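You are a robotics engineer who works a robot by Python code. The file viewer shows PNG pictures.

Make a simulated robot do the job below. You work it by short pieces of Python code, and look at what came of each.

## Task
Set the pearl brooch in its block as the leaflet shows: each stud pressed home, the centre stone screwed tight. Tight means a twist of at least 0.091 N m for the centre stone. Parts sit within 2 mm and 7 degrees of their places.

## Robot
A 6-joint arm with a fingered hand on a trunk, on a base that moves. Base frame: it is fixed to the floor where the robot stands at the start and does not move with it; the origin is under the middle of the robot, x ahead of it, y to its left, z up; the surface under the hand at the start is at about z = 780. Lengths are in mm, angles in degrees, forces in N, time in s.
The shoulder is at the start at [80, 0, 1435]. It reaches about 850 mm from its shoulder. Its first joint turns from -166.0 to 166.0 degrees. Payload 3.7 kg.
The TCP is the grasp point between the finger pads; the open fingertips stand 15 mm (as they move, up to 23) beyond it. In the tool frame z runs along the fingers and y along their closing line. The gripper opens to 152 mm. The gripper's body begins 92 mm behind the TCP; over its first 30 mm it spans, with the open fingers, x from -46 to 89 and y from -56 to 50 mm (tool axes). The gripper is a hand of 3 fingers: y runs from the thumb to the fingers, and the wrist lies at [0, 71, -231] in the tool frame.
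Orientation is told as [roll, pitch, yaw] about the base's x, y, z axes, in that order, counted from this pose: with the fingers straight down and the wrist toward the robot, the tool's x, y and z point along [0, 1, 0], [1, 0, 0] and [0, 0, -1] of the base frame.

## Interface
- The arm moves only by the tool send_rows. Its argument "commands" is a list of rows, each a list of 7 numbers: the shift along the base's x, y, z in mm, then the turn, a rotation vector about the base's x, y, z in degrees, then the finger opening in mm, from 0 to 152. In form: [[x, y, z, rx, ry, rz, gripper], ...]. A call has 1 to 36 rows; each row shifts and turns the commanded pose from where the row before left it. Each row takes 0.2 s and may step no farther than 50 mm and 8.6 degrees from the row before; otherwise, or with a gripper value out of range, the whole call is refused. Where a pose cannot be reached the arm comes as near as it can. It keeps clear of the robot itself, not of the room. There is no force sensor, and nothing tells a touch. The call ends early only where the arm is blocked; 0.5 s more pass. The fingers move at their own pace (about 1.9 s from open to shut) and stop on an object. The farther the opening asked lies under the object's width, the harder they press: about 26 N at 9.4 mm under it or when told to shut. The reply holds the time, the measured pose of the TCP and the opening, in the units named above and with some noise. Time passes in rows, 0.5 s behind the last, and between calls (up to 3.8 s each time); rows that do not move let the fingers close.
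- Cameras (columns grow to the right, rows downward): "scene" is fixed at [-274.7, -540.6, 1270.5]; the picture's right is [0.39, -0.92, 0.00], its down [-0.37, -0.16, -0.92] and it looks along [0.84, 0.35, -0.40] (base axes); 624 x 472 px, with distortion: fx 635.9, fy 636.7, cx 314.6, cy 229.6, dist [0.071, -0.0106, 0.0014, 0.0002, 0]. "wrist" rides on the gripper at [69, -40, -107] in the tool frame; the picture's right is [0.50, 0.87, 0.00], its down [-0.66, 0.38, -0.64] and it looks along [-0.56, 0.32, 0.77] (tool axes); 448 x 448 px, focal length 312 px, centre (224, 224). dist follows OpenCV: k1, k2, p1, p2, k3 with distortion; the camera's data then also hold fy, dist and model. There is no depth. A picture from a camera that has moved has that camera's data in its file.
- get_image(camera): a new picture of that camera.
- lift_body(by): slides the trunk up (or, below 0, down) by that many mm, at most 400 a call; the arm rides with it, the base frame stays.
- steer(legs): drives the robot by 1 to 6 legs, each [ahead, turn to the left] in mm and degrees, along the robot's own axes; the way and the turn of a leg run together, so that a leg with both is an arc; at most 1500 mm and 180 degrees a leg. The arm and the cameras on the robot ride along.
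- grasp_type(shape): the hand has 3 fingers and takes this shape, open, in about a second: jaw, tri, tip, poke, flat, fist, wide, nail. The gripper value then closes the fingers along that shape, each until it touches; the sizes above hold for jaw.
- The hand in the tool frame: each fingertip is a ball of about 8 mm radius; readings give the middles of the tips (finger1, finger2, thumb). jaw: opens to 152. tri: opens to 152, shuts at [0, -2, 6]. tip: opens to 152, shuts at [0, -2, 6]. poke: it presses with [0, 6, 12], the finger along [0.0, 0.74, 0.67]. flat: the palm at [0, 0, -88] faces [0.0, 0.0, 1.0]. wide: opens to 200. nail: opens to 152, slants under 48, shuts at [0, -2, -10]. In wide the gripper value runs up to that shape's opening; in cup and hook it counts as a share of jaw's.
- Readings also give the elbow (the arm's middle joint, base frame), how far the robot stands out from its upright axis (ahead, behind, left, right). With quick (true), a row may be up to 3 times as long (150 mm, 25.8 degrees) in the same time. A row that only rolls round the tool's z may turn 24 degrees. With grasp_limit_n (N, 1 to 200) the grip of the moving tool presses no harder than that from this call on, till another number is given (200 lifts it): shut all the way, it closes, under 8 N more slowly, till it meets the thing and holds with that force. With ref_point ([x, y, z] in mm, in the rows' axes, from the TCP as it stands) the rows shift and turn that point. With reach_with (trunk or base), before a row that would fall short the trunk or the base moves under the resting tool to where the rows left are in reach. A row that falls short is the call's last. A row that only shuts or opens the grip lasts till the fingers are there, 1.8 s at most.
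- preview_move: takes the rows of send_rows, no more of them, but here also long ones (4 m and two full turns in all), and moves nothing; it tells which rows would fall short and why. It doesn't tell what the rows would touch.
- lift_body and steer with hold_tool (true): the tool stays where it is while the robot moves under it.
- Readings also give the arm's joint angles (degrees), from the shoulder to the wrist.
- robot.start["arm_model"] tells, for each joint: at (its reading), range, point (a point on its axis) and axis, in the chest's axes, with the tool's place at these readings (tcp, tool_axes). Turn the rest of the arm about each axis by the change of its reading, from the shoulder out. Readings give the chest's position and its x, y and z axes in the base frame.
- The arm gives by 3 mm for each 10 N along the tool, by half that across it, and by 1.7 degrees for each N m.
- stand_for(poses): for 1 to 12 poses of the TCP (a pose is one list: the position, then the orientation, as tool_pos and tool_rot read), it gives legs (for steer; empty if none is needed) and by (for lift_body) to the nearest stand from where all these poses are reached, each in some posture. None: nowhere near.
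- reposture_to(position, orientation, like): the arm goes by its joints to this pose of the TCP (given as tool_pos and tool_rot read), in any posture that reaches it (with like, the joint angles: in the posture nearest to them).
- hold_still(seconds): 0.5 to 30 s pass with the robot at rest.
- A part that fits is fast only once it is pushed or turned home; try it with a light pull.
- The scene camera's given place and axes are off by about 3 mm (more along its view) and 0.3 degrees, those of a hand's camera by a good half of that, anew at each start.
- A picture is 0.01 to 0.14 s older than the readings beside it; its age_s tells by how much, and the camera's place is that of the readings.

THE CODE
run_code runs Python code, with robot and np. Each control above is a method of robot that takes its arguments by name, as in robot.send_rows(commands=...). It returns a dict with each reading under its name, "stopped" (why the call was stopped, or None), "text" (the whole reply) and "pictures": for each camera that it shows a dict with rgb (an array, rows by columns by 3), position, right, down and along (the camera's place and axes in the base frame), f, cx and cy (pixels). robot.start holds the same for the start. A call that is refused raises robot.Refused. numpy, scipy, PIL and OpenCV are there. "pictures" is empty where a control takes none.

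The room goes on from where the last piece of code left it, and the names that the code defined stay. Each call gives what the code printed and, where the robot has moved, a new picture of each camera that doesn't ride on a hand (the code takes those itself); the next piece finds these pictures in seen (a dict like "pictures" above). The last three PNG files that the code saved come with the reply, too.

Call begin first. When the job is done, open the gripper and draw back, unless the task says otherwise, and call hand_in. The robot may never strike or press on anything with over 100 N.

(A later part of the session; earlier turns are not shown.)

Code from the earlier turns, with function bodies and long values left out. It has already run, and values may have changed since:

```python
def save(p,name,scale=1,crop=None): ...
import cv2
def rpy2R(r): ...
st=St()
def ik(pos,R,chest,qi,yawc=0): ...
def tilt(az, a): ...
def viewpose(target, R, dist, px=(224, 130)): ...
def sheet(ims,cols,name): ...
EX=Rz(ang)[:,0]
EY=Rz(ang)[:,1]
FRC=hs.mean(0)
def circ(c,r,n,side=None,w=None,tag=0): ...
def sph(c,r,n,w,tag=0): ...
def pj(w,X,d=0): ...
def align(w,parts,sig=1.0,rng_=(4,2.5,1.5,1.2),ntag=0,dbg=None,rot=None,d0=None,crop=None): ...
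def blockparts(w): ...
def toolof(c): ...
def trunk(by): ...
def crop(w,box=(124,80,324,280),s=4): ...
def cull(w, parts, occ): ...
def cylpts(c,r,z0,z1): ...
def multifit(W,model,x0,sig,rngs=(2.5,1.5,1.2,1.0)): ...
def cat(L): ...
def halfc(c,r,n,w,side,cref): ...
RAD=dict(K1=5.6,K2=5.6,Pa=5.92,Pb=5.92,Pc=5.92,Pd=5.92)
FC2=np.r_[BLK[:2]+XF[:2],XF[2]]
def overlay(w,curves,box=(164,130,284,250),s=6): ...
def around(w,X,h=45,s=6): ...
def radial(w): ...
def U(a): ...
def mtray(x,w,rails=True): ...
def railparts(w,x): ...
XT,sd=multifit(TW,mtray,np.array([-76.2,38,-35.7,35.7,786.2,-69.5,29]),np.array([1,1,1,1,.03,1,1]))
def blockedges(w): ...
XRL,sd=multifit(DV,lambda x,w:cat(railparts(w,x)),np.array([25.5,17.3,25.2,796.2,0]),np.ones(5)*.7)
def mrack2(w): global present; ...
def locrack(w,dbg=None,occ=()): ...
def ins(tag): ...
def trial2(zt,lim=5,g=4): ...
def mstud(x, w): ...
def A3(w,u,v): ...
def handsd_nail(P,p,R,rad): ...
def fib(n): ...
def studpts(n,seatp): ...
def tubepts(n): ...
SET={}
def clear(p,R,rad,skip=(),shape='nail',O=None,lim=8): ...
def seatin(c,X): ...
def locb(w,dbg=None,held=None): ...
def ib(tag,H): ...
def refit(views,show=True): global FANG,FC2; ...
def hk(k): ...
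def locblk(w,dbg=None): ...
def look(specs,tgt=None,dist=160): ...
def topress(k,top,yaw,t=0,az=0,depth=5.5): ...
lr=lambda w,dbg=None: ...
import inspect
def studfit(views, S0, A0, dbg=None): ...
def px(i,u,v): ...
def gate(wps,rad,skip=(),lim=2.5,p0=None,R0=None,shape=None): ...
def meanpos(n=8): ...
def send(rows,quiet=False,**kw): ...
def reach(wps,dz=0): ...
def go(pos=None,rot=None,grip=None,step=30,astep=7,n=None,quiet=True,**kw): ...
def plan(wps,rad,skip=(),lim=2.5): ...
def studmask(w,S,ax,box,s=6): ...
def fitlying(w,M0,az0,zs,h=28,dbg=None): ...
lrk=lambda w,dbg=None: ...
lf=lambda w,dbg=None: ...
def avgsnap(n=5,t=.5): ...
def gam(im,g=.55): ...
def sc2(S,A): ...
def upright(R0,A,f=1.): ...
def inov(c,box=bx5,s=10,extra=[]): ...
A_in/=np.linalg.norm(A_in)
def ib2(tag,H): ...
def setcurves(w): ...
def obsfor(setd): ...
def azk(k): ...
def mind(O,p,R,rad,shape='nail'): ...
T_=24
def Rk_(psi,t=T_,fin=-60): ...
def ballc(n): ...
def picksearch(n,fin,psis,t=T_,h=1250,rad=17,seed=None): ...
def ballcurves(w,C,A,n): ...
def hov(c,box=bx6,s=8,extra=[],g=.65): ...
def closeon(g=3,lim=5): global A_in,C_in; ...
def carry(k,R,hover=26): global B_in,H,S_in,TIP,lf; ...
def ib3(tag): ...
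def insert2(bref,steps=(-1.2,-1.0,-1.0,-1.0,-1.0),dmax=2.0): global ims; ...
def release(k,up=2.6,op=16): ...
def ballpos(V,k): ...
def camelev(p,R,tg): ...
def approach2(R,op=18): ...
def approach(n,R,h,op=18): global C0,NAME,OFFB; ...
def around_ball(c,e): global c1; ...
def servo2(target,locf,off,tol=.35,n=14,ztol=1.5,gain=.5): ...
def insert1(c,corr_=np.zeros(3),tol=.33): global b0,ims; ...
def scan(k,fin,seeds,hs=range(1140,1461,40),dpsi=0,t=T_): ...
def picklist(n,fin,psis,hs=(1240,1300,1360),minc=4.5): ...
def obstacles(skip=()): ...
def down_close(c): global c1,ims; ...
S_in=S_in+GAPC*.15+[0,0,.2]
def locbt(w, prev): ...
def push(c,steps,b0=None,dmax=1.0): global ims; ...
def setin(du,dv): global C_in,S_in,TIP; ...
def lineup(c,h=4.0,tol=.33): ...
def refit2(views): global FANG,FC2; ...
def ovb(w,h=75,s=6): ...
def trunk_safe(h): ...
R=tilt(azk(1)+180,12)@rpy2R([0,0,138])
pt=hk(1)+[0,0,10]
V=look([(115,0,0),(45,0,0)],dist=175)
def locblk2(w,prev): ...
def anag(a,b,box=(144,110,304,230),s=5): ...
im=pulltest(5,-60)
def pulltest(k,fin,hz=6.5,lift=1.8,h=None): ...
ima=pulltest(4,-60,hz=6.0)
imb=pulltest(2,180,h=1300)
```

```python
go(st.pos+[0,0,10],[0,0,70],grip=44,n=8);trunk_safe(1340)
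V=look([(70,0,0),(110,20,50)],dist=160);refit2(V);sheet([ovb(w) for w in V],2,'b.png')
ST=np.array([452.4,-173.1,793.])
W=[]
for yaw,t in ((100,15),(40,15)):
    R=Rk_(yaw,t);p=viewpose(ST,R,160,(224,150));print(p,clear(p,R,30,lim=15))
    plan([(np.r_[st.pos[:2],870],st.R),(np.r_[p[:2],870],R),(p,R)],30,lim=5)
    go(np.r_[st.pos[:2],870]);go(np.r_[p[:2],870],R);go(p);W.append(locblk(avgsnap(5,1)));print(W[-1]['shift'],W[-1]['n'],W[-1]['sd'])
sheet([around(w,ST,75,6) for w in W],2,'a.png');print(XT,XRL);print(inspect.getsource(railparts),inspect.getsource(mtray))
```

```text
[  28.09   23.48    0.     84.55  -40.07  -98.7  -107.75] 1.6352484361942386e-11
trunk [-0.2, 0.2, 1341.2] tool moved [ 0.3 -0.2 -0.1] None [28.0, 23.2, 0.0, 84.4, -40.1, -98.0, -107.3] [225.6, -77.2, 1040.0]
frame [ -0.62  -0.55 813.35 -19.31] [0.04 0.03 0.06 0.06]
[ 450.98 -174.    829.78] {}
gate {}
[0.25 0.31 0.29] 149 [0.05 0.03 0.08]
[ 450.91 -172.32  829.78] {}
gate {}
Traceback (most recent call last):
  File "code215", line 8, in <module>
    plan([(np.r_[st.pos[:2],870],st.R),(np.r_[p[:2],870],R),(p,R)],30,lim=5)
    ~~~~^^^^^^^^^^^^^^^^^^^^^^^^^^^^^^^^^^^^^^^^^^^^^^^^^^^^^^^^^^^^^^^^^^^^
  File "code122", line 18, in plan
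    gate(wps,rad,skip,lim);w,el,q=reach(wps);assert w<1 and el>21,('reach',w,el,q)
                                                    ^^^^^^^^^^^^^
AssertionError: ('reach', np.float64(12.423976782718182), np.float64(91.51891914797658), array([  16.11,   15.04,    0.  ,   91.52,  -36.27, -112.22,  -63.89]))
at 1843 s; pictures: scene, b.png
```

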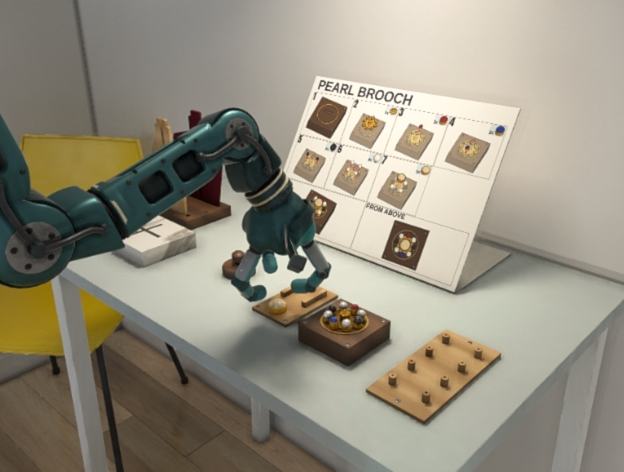

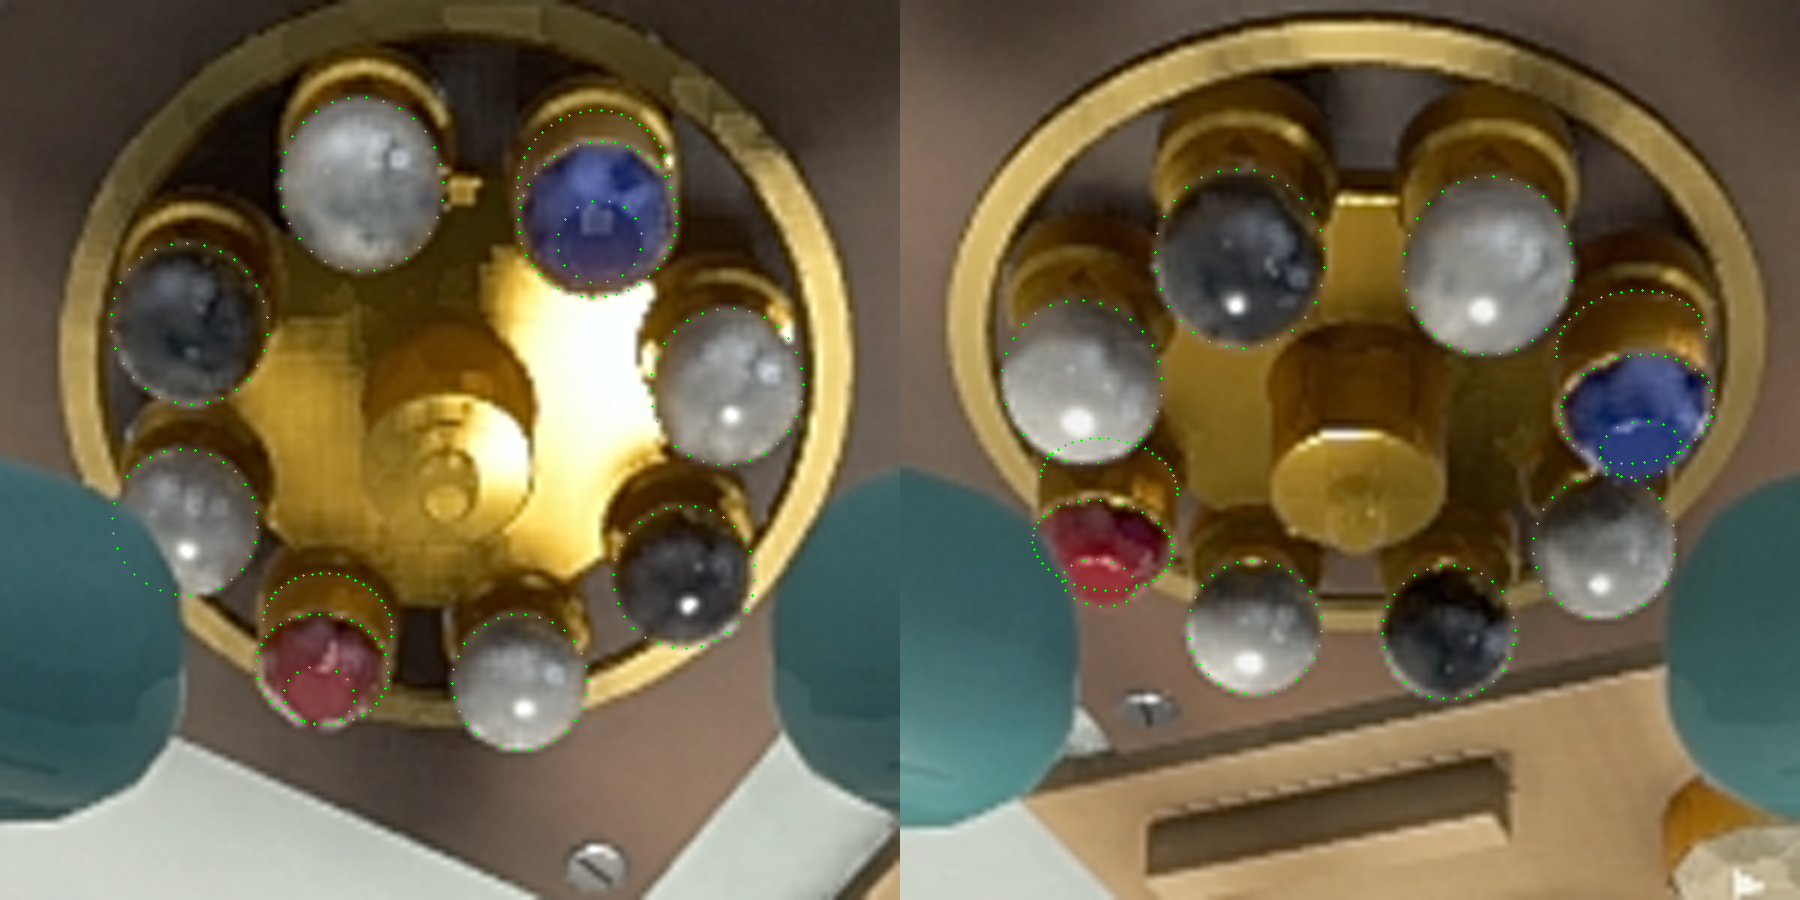

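```python
trunk_safe(1400)
for yaw,t in ((40,15),(70,0)):
    R=Rk_(yaw,t);p=viewpose(ST,R,160,(224,150));print(p,clear(p,R,30,lim=15))
    plan([(np.r_[st.pos[:2],850],st.R),(np.r_[p[:2],850],R),(p,R)],30,lim=5)
    go(np.r_[st.pos[:2],850]);go(np.r_[p[:2],850],R);go(p);W.append(locblk(avgsnap(5,1)));print(W[-1]['shift'],W[-1]['n'],W[-1]['sd'])
sheet([around(w,ST,60,5) for w in W],3,'a.png');save(W[-1],'b.png',2);print(XT,XRL);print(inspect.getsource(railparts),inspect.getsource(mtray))
```

```text
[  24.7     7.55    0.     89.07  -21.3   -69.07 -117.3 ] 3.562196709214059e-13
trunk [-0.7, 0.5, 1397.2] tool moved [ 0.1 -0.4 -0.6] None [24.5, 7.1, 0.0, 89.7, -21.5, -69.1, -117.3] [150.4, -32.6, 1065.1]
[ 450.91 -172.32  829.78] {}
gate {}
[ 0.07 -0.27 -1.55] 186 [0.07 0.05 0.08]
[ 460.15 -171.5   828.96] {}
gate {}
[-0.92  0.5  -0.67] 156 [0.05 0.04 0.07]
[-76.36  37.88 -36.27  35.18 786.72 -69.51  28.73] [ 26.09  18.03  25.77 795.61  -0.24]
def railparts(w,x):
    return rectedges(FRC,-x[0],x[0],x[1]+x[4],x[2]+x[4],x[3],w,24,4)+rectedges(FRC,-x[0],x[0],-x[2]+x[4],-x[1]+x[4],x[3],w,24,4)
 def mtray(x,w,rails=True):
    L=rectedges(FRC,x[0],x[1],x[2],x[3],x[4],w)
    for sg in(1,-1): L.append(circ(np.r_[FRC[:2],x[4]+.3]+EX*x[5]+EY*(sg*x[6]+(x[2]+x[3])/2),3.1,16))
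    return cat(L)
at 1853 s; pictures: scene, a.png, b.png
```

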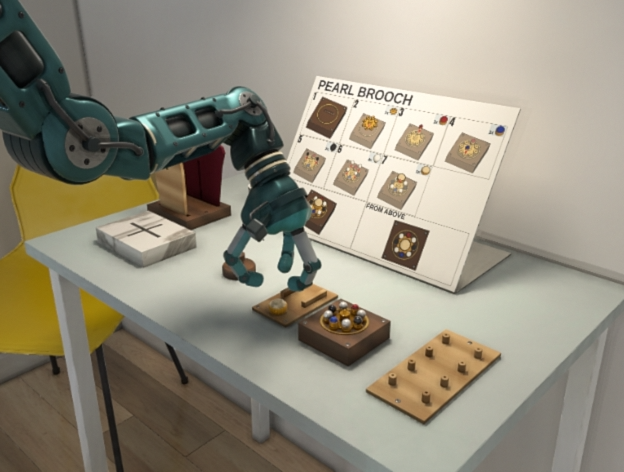

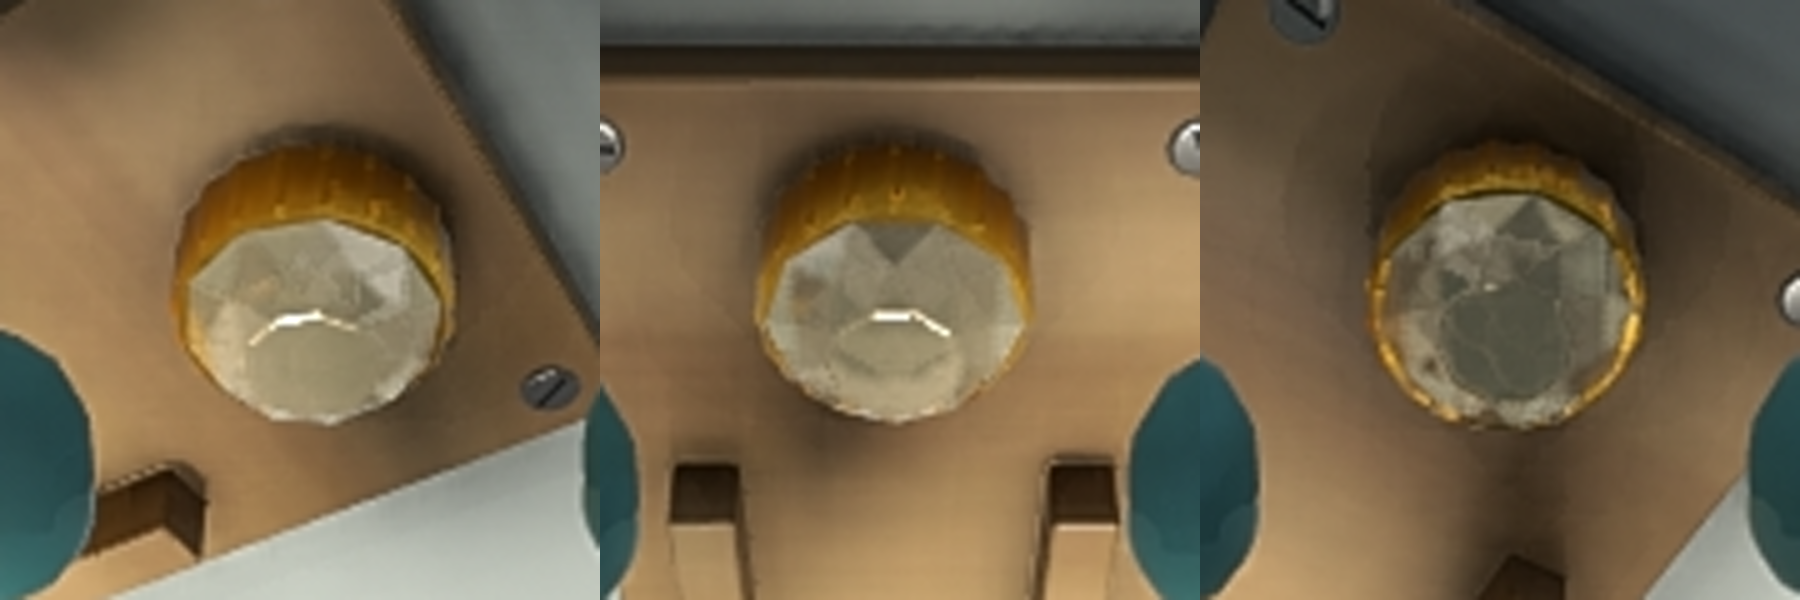

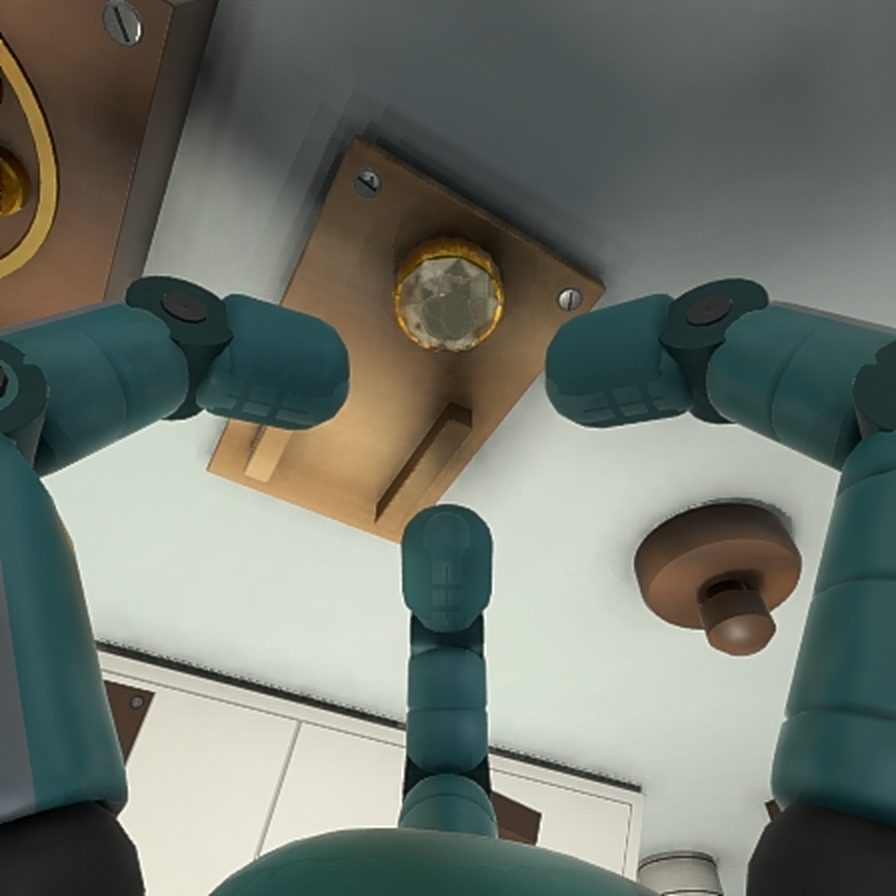

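```python
def mstone(x,w,C=None):
    # x: cx, cy, z bottom, z top, r
    c=np.r_[x[:2],x[2]];ref=np.r_[ST[:2],790] if C is None else C;L=[halfc(c,x[4],30,w,-1,ref)]
    d=ref-w['position'];d[2]=0;d/=np.linalg.norm(d);s=np.cross(d,[0,0,1.])
    for sg in (1,-1):
        L.append((np.linspace(c+s*sg*x[4]+[0,0,1.5],np.r_[x[:2],x[3]-1]+s*sg*x[4],8),np.tile(s*sg+[0,0,1e-6],(8,1))))
    L.append(halfc(np.r_[x[:2],x[3]],x[4]-.1,30,w,1,ref))
    return cat(L)
xs,sd=multifit(W,mstone,np.array([452.4,-173.1,786.7,796.3,13.4]),np.array([2,2,1,1,.5]),rngs=(3,2,1.5,1.2));print(xs,sd)
def stonecurves(B,A=np.array([0,0,1.]),r=13.3):
    A=np.array(A,float);u=np.cross(A,[.3,.2,.1]);u/=np.linalg.norm(u);v=np.cross(A,u);a=np.arange(0,6.28,.12)[:,None]
    ring=lambda h,r:B+A*h+r*(np.cos(a)*u+np.sin(a)*v)
    return [ring(0,r),ring(HS,r),ring(15.8,6.3)[::2]]
HS=xs[3]-xs[2];SB=np.r_[xs[:2],xs[2]]
def ovs(w,B,A=[0,0,1.],h=45,s=7):
    u,v=np.clip(pj(w,(B+[0,0,8])[None])[0].astype(int),h,448-h);return gam(overlay(w,stonecurves(B,A,xs[4]),(u-h,v-h,u+h,v+h),s),.8)
sheet([ovs(w,SB) for w in W],3,'a.png')
```

```text
[ 450.93 -173.33  788.22  796.69   13.48] [0.06 0.03 0.14 0.11 0.04]
at 1853 s; pictures: a.png
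```

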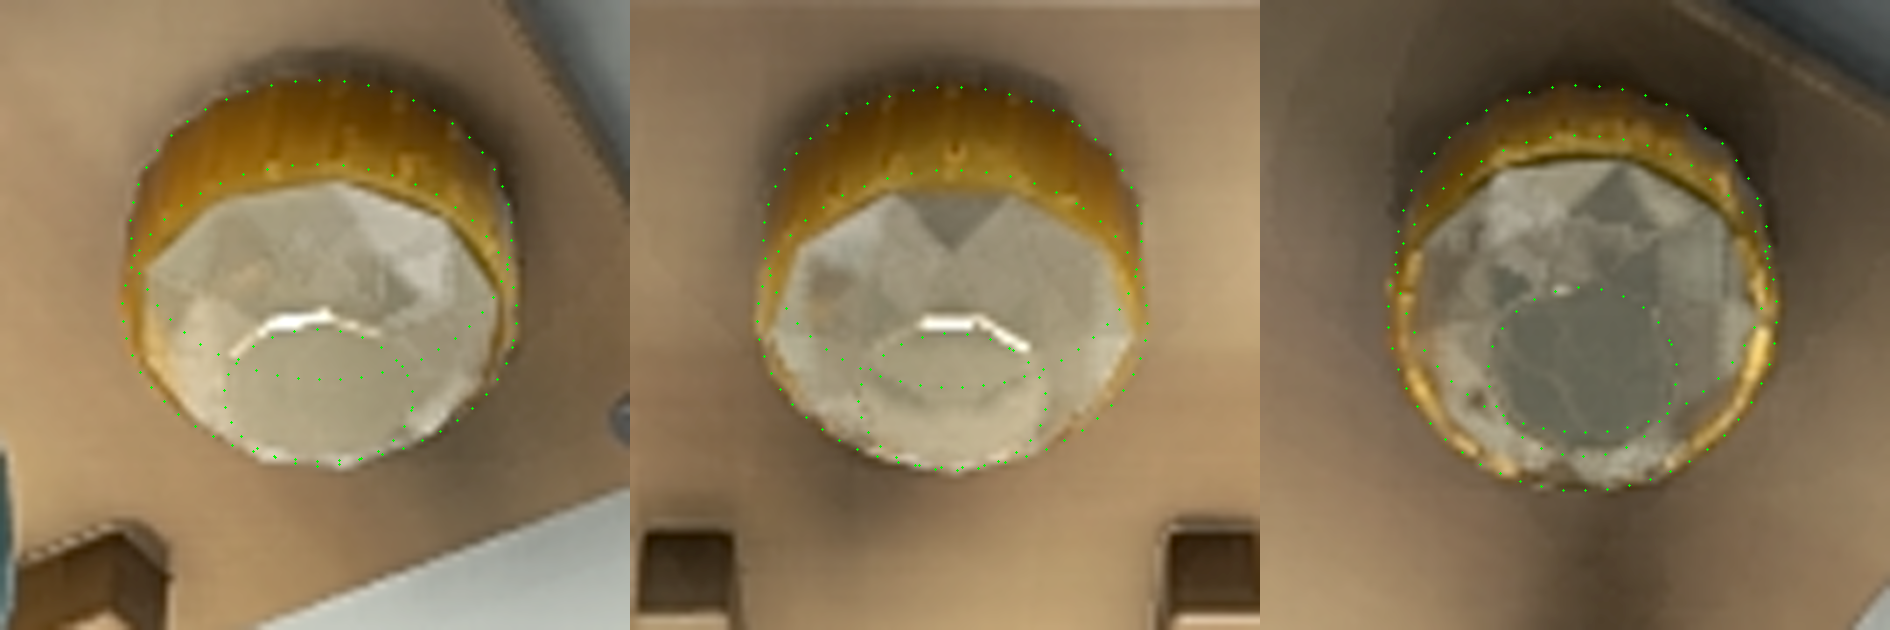

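```python
def boxpts(c,x0,x1,y0,y1,zs,s=2):
    g=np.array([[x,y] for x in np.arange(x0,x1+.1,(x1-x0)/max(1,round((x1-x0)/s))) for y in np.arange(y0,y1+.1,(y1-y0)/max(1,round((y1-y0)/s)))])
    return np.concatenate([np.c_[c[:2]+g[:,:1]*EX[:2]+g[:,1:]*EY[:2],np.full(len(g),z)] for z in zs])
RAILS=np.r_[boxpts(FRC,-26.1,26.1,17.8,25.6,(790,793,795.6)),boxpts(FRC,-26.1,26.1,-26,-18.3,(790,793,795.6))]
TRAYP=boxpts(FRC,XT[0],XT[1],XT[2],XT[3],(786.7,),3)
SB=np.r_[xs[:2],786.7]
def stonepts(B): return np.concatenate([circ(B+[0,0,h],r,48)[0] for h,r in ((1.5,13.5),(4,13.5),(7,13.5),(10,13.5),(12,11.5),(14.5,9),(17,6.5),(17,3))])
_obs0=obstacles;STONE=stonepts(SB)
def obstacles(skip=()):
    O=_obs0(skip);O['rails']=RAILS;O['tray']=TRAYP
    if STONE is not None: O['stone']=STONE
    return O
def stonecurves(B,A=np.array([0,0,1.]),r=13.45):
    A=np.array(A,float);u=np.cross(A,[.3,.2,.1]);u/=np.linalg.norm(u);v=np.cross(A,u);a=np.arange(0,6.28,.12)[:,None]
    ring=lambda h,r:B+A*h+r*(np.cos(a)*u+np.sin(a)*v)
    return [ring(1.5,r),ring(10,r),ring(16.9,6.4)[::2]]
OFFS=np.array([0,0,.6]);Rs=rpy2R([0,0,40]);ps=SB-Rs@OFFS
plan([(np.r_[st.pos[:2],835],st.R),(ps+[0,0,40],Rs)],25);gate([(ps,Rs)],25,p0=ps+[0,0,40],R0=Rs,lim=2)
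go(np.r_[st.pos[:2],835]);go(ps+[0,0,40],Rs,grip=34);trunk(-18)
def loctray(w,dbg=None):
    L=[mtray(XT,w)]+blockedges(w)+railparts(w,XRL);P,N=cat(L)
    parts=cull(w,[(P,N,np.zeros(len(P)))],[stonepts(SB)])
    P,N=mstone(xs,w);parts.append((P,N,np.zeros(len(P))))
    return align(w,parts,dbg=dbg,crop=(224,190),rng_=(6,4,2.5,1.5,1.2))
c,e=servo2(SB+[0,0,21],loctray,OFFS,tol=.4,n=14,ztol=2.5)
dbg=[];c=loctray(avgsnap(3),dbg);print(c['n'],c['sd'],st.last['joint angles'],st.last['chest position'])
sheet([dbg[0],cv2.resize(ovs(c,SB,h=51),(720,720))],2,'a.png')
```

```text
gate {}
gate {'stone': 3.6, 'rails': 7.7, 'tray': 2.9, 'table': 9.4}
servo2 [[-0.3, 1.3, -2.0], [-0.4, -0.9, -1.3], [-0.3, -0.9, -1.2], [-0.0, 0.5, -0.7], [0.0, 0.4, -0.6], [0.0, 0.4, -0.6], [1.4, -0.1, 0.2], [0.8, 0.9, 0.3], [0.0, 0.5, 0.1]]
274 [0.06 0.04 0.08] [16.7, 26.9, 0.0, 58.3, -34.4, -106.4, -60.8] [-0.4, 0.1, 1384.7]
at 1867 s; pictures: scene, a.png
```

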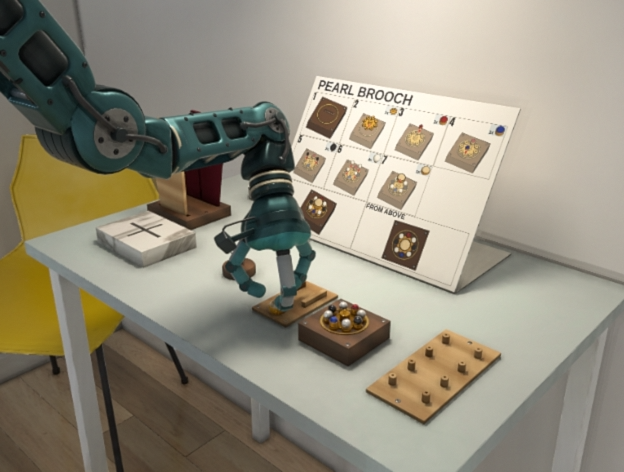

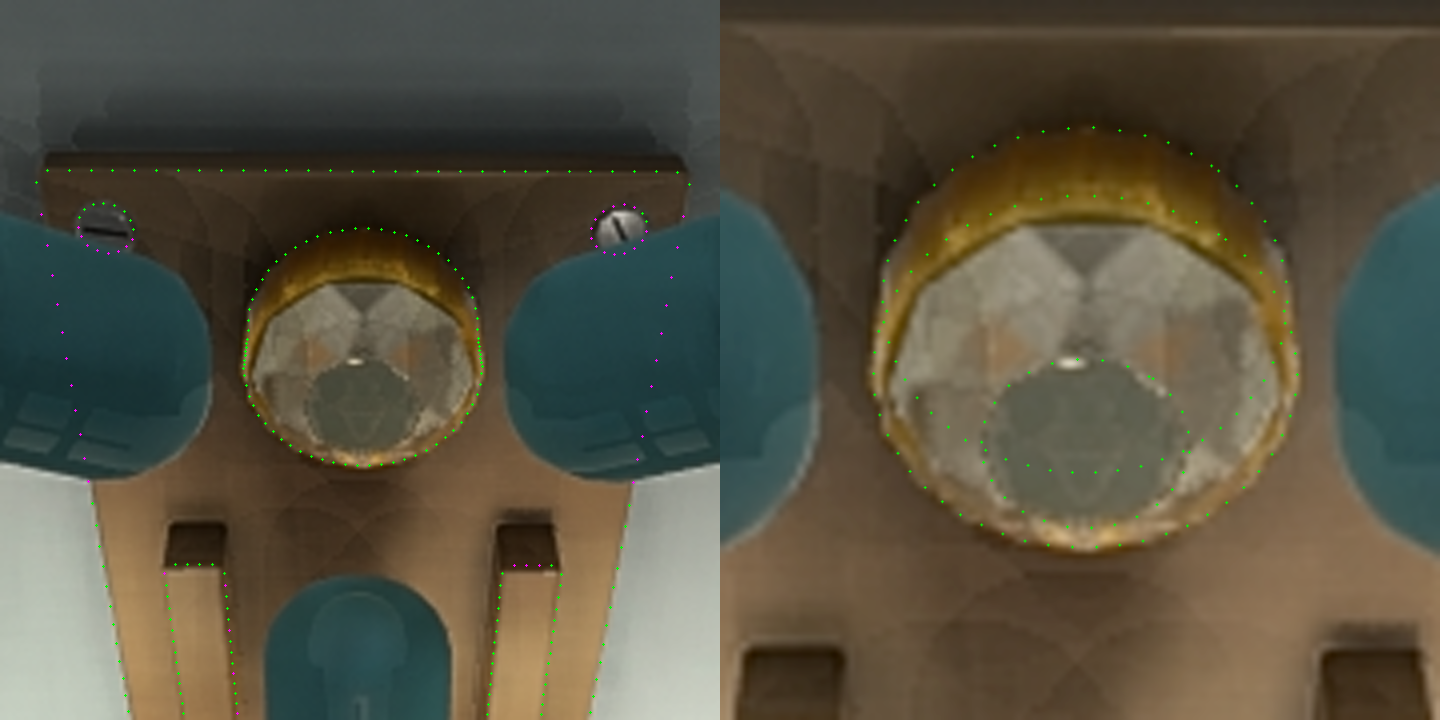

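```python
bxs=(174,160,274,260)
def sov(c,s=6,extra=[]):
    p,R=toolof(c);return gam(overlay(c,stonecurves(p+R@S_in,R@A_in)+extra,bxs,s),.75)
trunk(-19);c=loctray(avgsnap(3));d=seatin(c,SB);print(d,c['tips'][:,2]);trunk(-np.clip(d[2]-.6,0,3));c=loctray(avgsnap(3));print(seatin(c,SB),c['tips'][:,2])
go(grip=12,n=6,grasp_limit_n=6);c=loctray(avgsnap(4,1.2));p,R=toolof(c);S_in=R.T@(SB-p);A_in=R.T@[0,0,1.];print(S_in,A_in,c['op'],radial(c),c['tips'][:,2])
ims=[sov(c)]
for by in (3,8):
    trunk(by);w=avgsnap(4,1);ims.append(sov(w));print(w['op'],radial(w),w['tips'][:,2])
sheet(ims,3,'a.png')
```

```text
[ 0.85 -0.45  2.58] [ -9.4 -10.2  -9.7]
[ 0.79 -0.36  0.82] [ -9.4 -10.2  -9.7]
[-0.03  0.03  1.52] [-0.  0. -1.] 24.2 [20.31 18.25 19.6 ] [-11.2 -11.4 -11. ]
22.9 [20.31 16.92 19.9 ] [-11.2 -11.2  -9.9]
23.0 [18.66 17.38 19.6 ] [-10.9 -10.8 -10.6]
at 1876 s; pictures: scene, a.png
```

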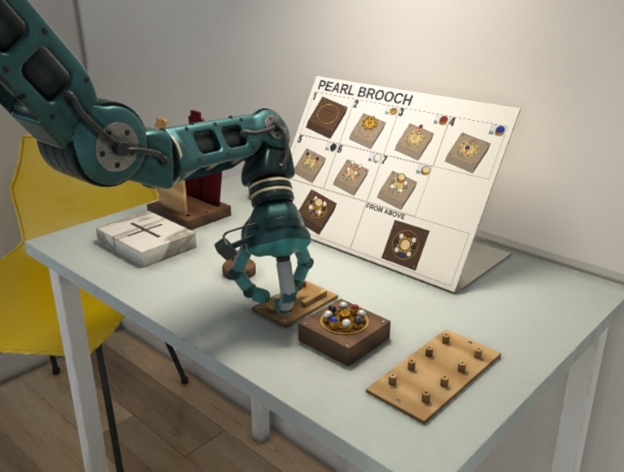

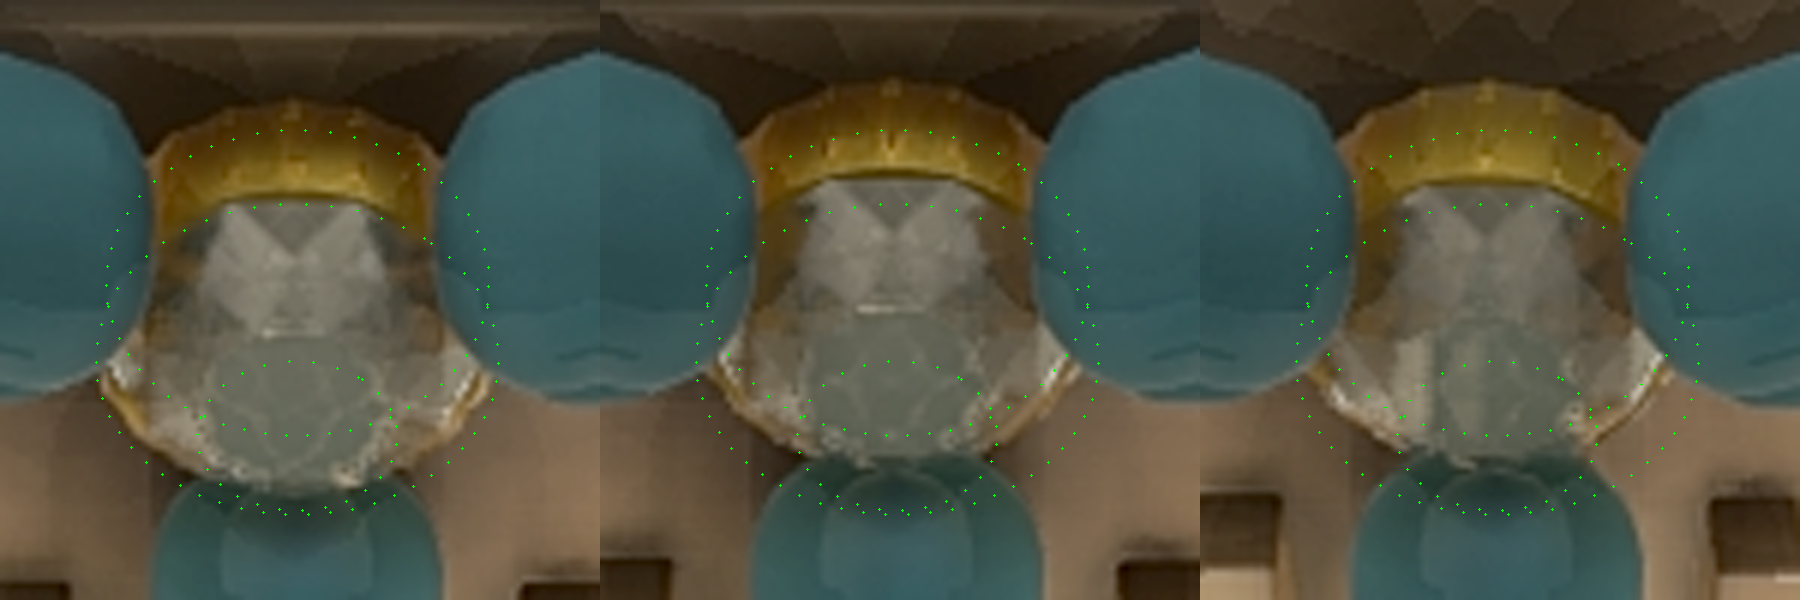

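```python
def loctray2(w,dbg=None):
    L=[mtray(XT,w)]+blockedges(w)+railparts(w,XRL);P,N=cat(L)
    parts=cull(w,[(P,N,np.zeros(len(P)))],[stonepts(SB)])
    return align(w,parts,dbg=dbg,crop=(224,190),rng_=(6,4,2.5,1.5,1.2))
ims=[]
for by in (-7,-1.3,-1.2):
    trunk(by);c=loctray2(avgsnap(3));print(seatin(c,SB),toolof(c)[0]-st.pos,radial(c),c['n'],c['sd']);ims.append(sov(c))
sheet(ims,3,'a.png')
```

```text
[-0.1   0.12  5.08] [-1.2  -1.28  1.25] [18.43 17.66 19.6 ] 169 [0.07 0.04 0.09]
[-0.09  0.18  4.73] [-1.24 -1.32  2.2 ] [18.77 17.29 20.8 ] 162 [0.07 0.04 0.08]
[-0.14  0.18  4.23] [-1.28 -1.28  2.9 ] [18.77 17.29 19.1 ] 164 [0.08 0.04 0.08]
at 1880 s; pictures: scene, a.png
```

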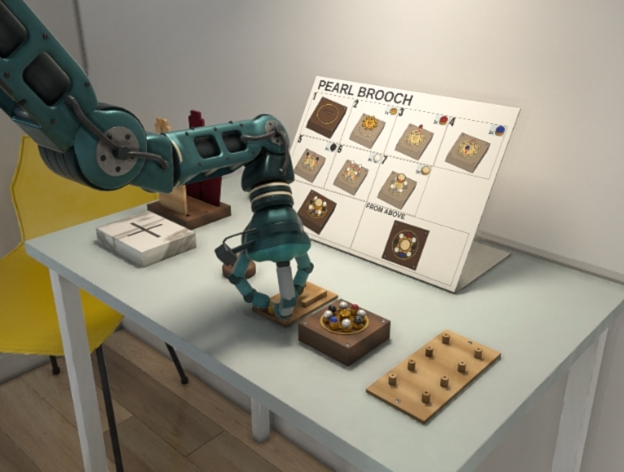

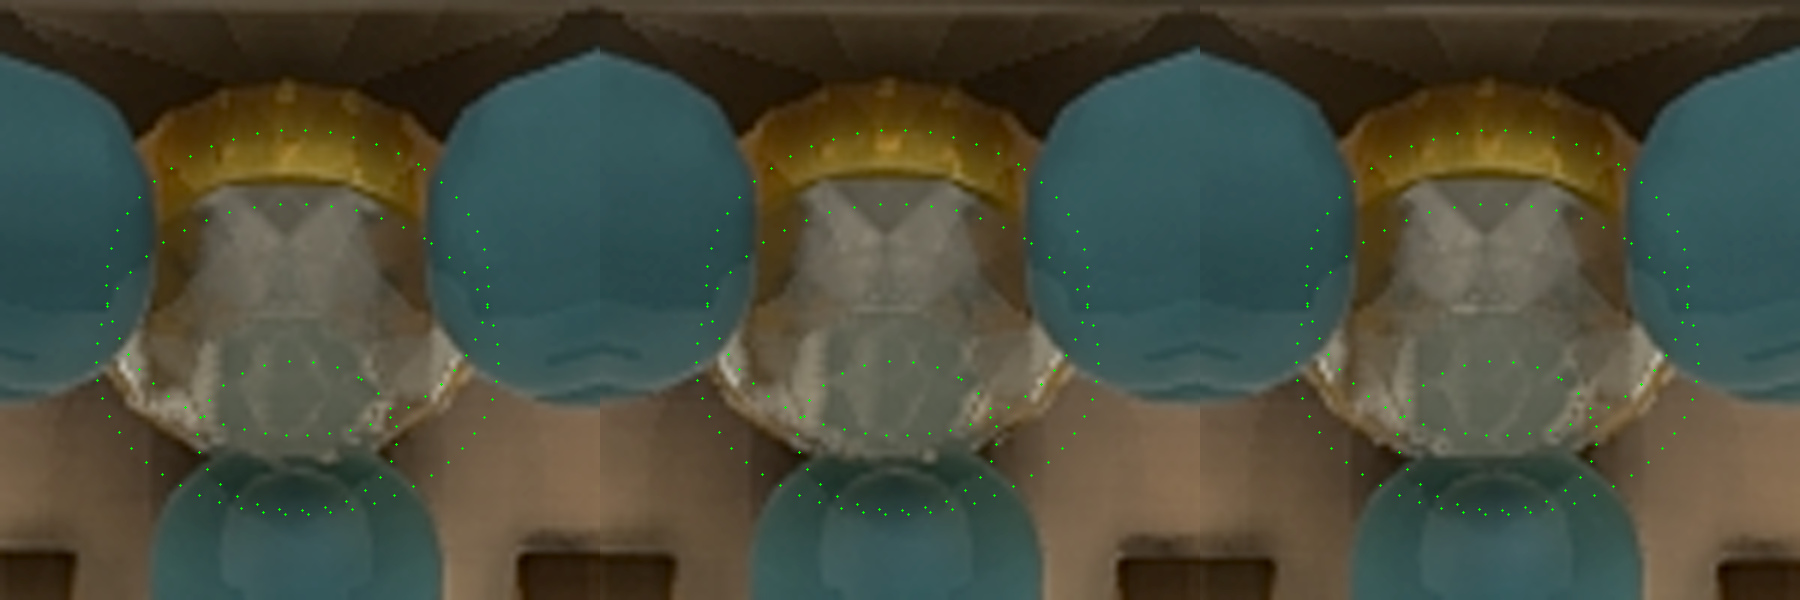

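```python
trunk(1.5);go(grip=34,n=8);trunk(17)
c=loctray2(avgsnap(4))
def fitstone(W_,x0):
    x,sd=multifit(W_,lambda x,w:mstone(np.r_[x,788.2,796.7,13.48],w),np.array(x0,float),np.array([3,3.]),rngs=(5,3,2,1.5,1.2));return x
xn=fitstone([c],xs[:2]);print(xn,xs[:2]);xs[:2]=xn;SB=np.r_[xn,786.7];STONE=stonepts(SB)
OFFS=np.array([0,0,-1.4])
c,e=servo2(SB+[0,0,21],loctray,OFFS,tol=.4,n=14,ztol=3.5)
c=loctray(avgsnap(3));sheet([ovs(c,SB,h=51)],1,'a.png');print(seatin(c,SB))
```

```text
[ 449.3  -173.37] [ 450.93 -173.33]
servo2 [[-2.1, 0.3, -0.8], [0.2, 0.2, -0.7]]
[ 0.17  0.25 20.31]
at 1888 s; pictures: scene, a.png
```

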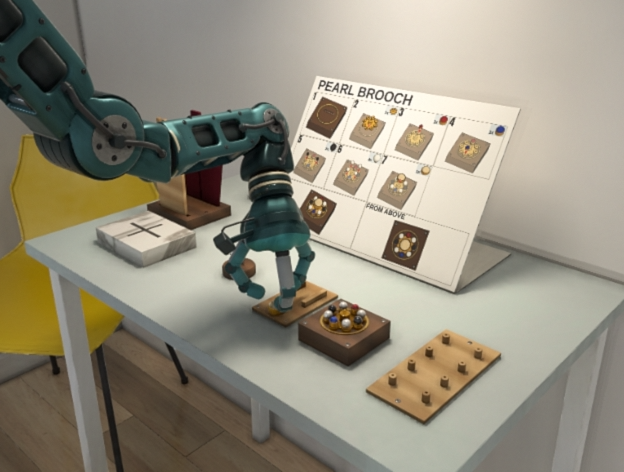

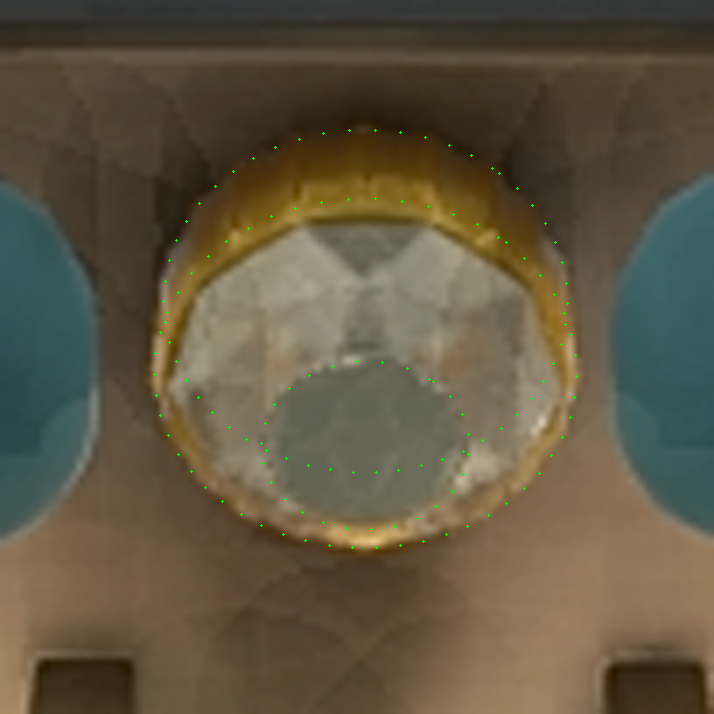

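```python
trunk(-19.5);c=loctray2(avgsnap(3));d=seatin(c,SB);print(d,c['tips'][:,2]);trunk(-np.clip(d[2]+1.9,0,3.2));c=loctray2(avgsnap(3));print(seatin(c,SB),c['tips'][:,2])
go(grip=14,n=8,grasp_limit_n=5);c=loctray2(avgsnap(4,1.2));xn=fitstone([c],xs[:2]);print(xn,xs[:2]);p,R=toolof(c);S_in=R.T@(np.r_[xn,786.7]-p);A_in=R.T@[0,0,1.];print(S_in,A_in,c['op'],radial(c),c['tips'][:,2])
ims=[sov(c)]
for by in (3,8):
    trunk(by);w=avgsnap(4,1);ims.append(sov(w));print(w['op'],radial(w),w['tips'][:,2])
sheet(ims,3,'a.png')
```

```text
[-0.95  0.93  1.46] [ -8.7 -10.8  -9.8]
[-0.87  0.91 -1.61] [-10.  -10.8  -9.8]
[ 448.22 -173.38] [ 449.3  -173.37]
[-0.07  0.1  -1.87] [-0. -0. -1.] 23.6 [19.61 19.79 18.82] [ -9.7 -10.5 -10.9]
23.4 [19.61 20.08 18.8 ] [-9.7 -9.7 -9.4]
23.5 [19.61 19.09 18.8 ] [-9.7 -9.6 -9.4]
at 1898 s; pictures: scene, a.png
```

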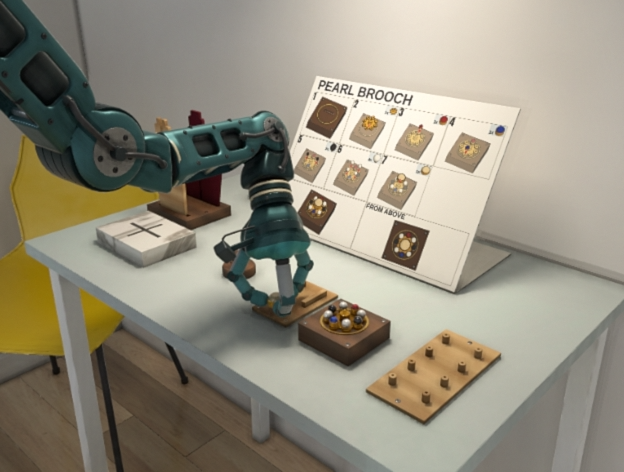

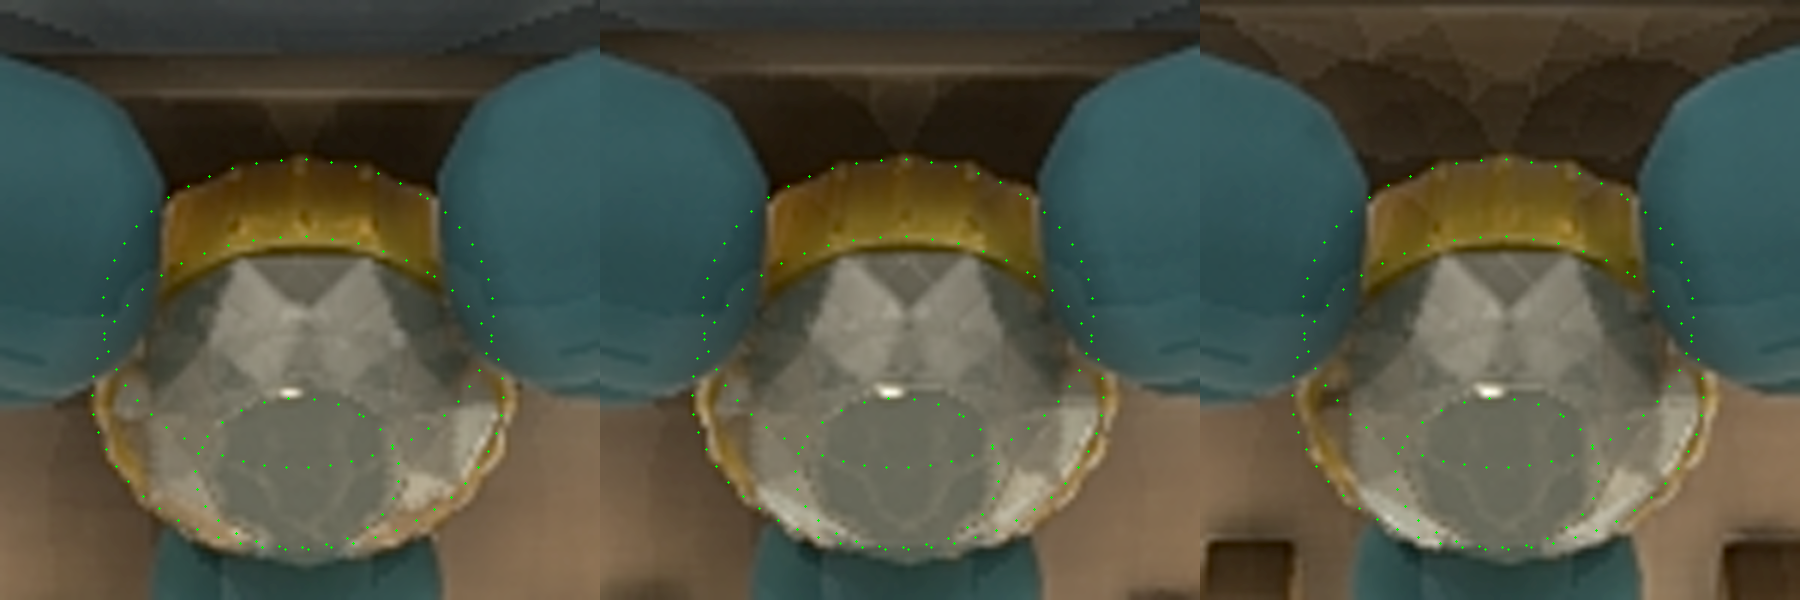

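```python
STONE=None;ref=ims[2]
xp,sd=multifit(V,lambda x,w:cat([circ(np.r_[x[:2],x[2]],x[3],40)[:2]]),np.r_[FC2[:2],822.6,6.8],np.array([1,1,.5,.3]),rngs=(2,1.5,1.2));print(xp-np.r_[FC2[:2],0,0],sd)
P0=np.r_[FC2[:2],822.6]
def ovp(w):
    u,v=pj(w,P0[None])[0].astype(int);return gam(overlay(w,[circ(P0,6.8,30)[0],circ(P0+[0,0,3.6],2.15,14)[0]],(u-25,v-25,u+25,v+25),12),.8)
sheet([ovp(w) for w in V],2,'a.png')
for h in (1330,1360,1390,1420):
    ok=[]
    q=np.array([28,23,0,84,-40,-98,-107.])
    for ys in (range(70,160,5),range(70,-50,-5)):
        q=np.array([28,23,0,84,-40,-98,-107.])
        for y in ys:
            q,e=ik(P0+[0,0,3],rpy2R([0,0,y]),[0,0,h],q)
            if e>.5 or q[3]<25: break
            ok.append(y)
    print(h,min(ok),max(ok))
```

```text
[  0.01  -0.07 822.41   6.9 ] [0.08 0.06 0.1  0.03]
1330 25 130
1360 0 130
1390 5 130
1420 30 135
at 1898 s; pictures: a.png
```

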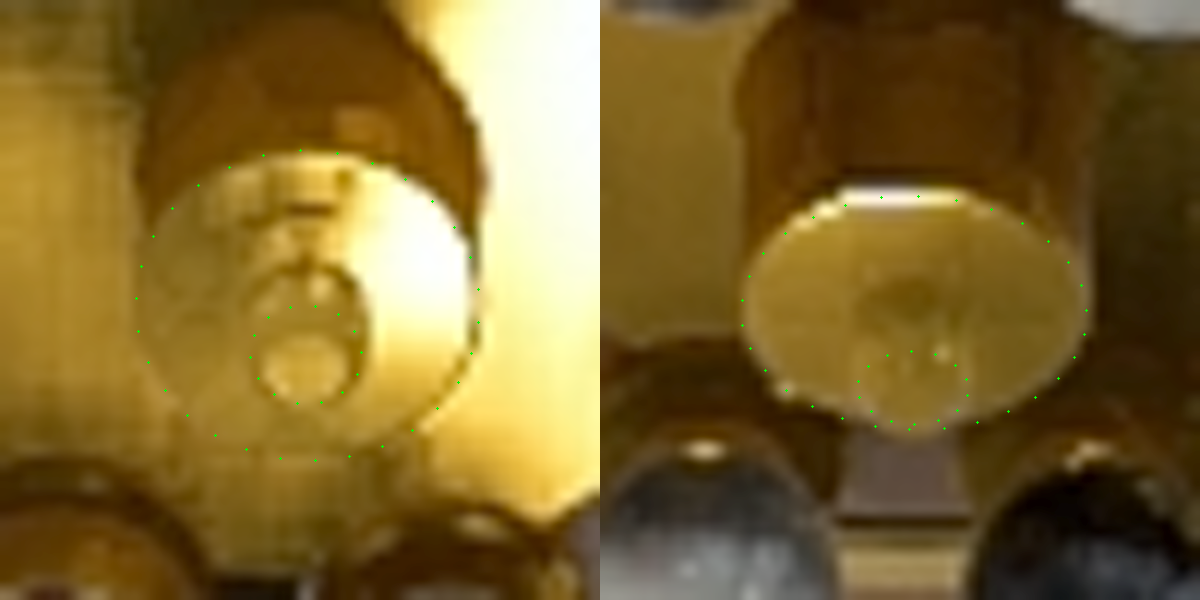

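```python
trunk(48);print(st.pos,st.last['chest position'])
R=rpy2R([0,0,80]);w1=(np.array([440,-230,845.]),R);plan([w1],19.5);go(*w1,step=10,astep=4)
trunk_safe(1392)
Rst=rpy2R([0,0,122]);w2_=(np.r_[FC2[:2],844.],Rst);plan([w2_],19.5);go(*w2_,step=10,astep=4)
def locS(w,dbg=None,prev=None):
    p,R=toolof(w);held=stonepts(np.r_[FC2[:2],(p+R@S_in)[2]] if FREE else p+R@S_in)
    L=[mtray(XT,w)]+blockedges(w)+[p_[:2] for p_ in blockparts(w)];P,N=cat(L)
    occ=[studpts(n,hk(k)) for k,n in SET.items()]+[held]+[cylpts(hk(k),6.3,808.3,813.4) for k in range(8)]
    if prev is not None:
        w=dict(w);w['position']=prev['position']+(w['cmd'][0]-prev['cmd'][0])
        for key in ('right','down','along'): w[key]=prev[key]
    parts=cull(w,[(P,N,np.zeros(len(P)))],occ)
    P,N=cat([sph(hk(k)+[0,0,6.4],6.03,30,w)[:2] for k in (1,3,5,7)]);parts+=cull(w,[(P,N,np.zeros(len(P)))],[held])
    return align(w,parts,dbg=dbg,crop=(224,170),rng_=(6,4,2.5,1.5,1.2) if prev is None else (3,2,1.5,1.2),sig=1. if prev is None else .6)
FREE=False
dbg=[];c=locS(avgsnap(4),dbg);p,R=toolof(c);print(p+R@S_in-P0,R@A_in,c['n'],c['sd'],c['shift'],radial(c),st.last['joint angles'])
sheet([ref,sov(c),cv2.resize(dbg[0],(600,600))],3,'a.png')
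```

```text
[ 450.1  -171.78  842.83] [1.1, -0.5, 1413.9]
gate {}
[  23.31   18.49    0.     78.3   -38.79  -86.77 -104.57] 5.568463913423131e-12
trunk [-0.2, -0.1, 1396.7] tool moved [-1.   1.   0.2] None [23.6, 18.3, 0.0, 77.8, -39.0, -85.9, -104.4] [209.6, -54.7, 1084.2]
gate {}
[ 1.81  0.14 22.69] [-0.01 -0.    1.  ] 310 [0.03 0.04 0.06] [-0.84  0.92 -0.39] [20.96 20.37 18.8 ] [36.4, 14.5, 0.0, 82.8, -15.6, -59.8, -155.0]
at 1906 s; pictures: scene, a.png
```

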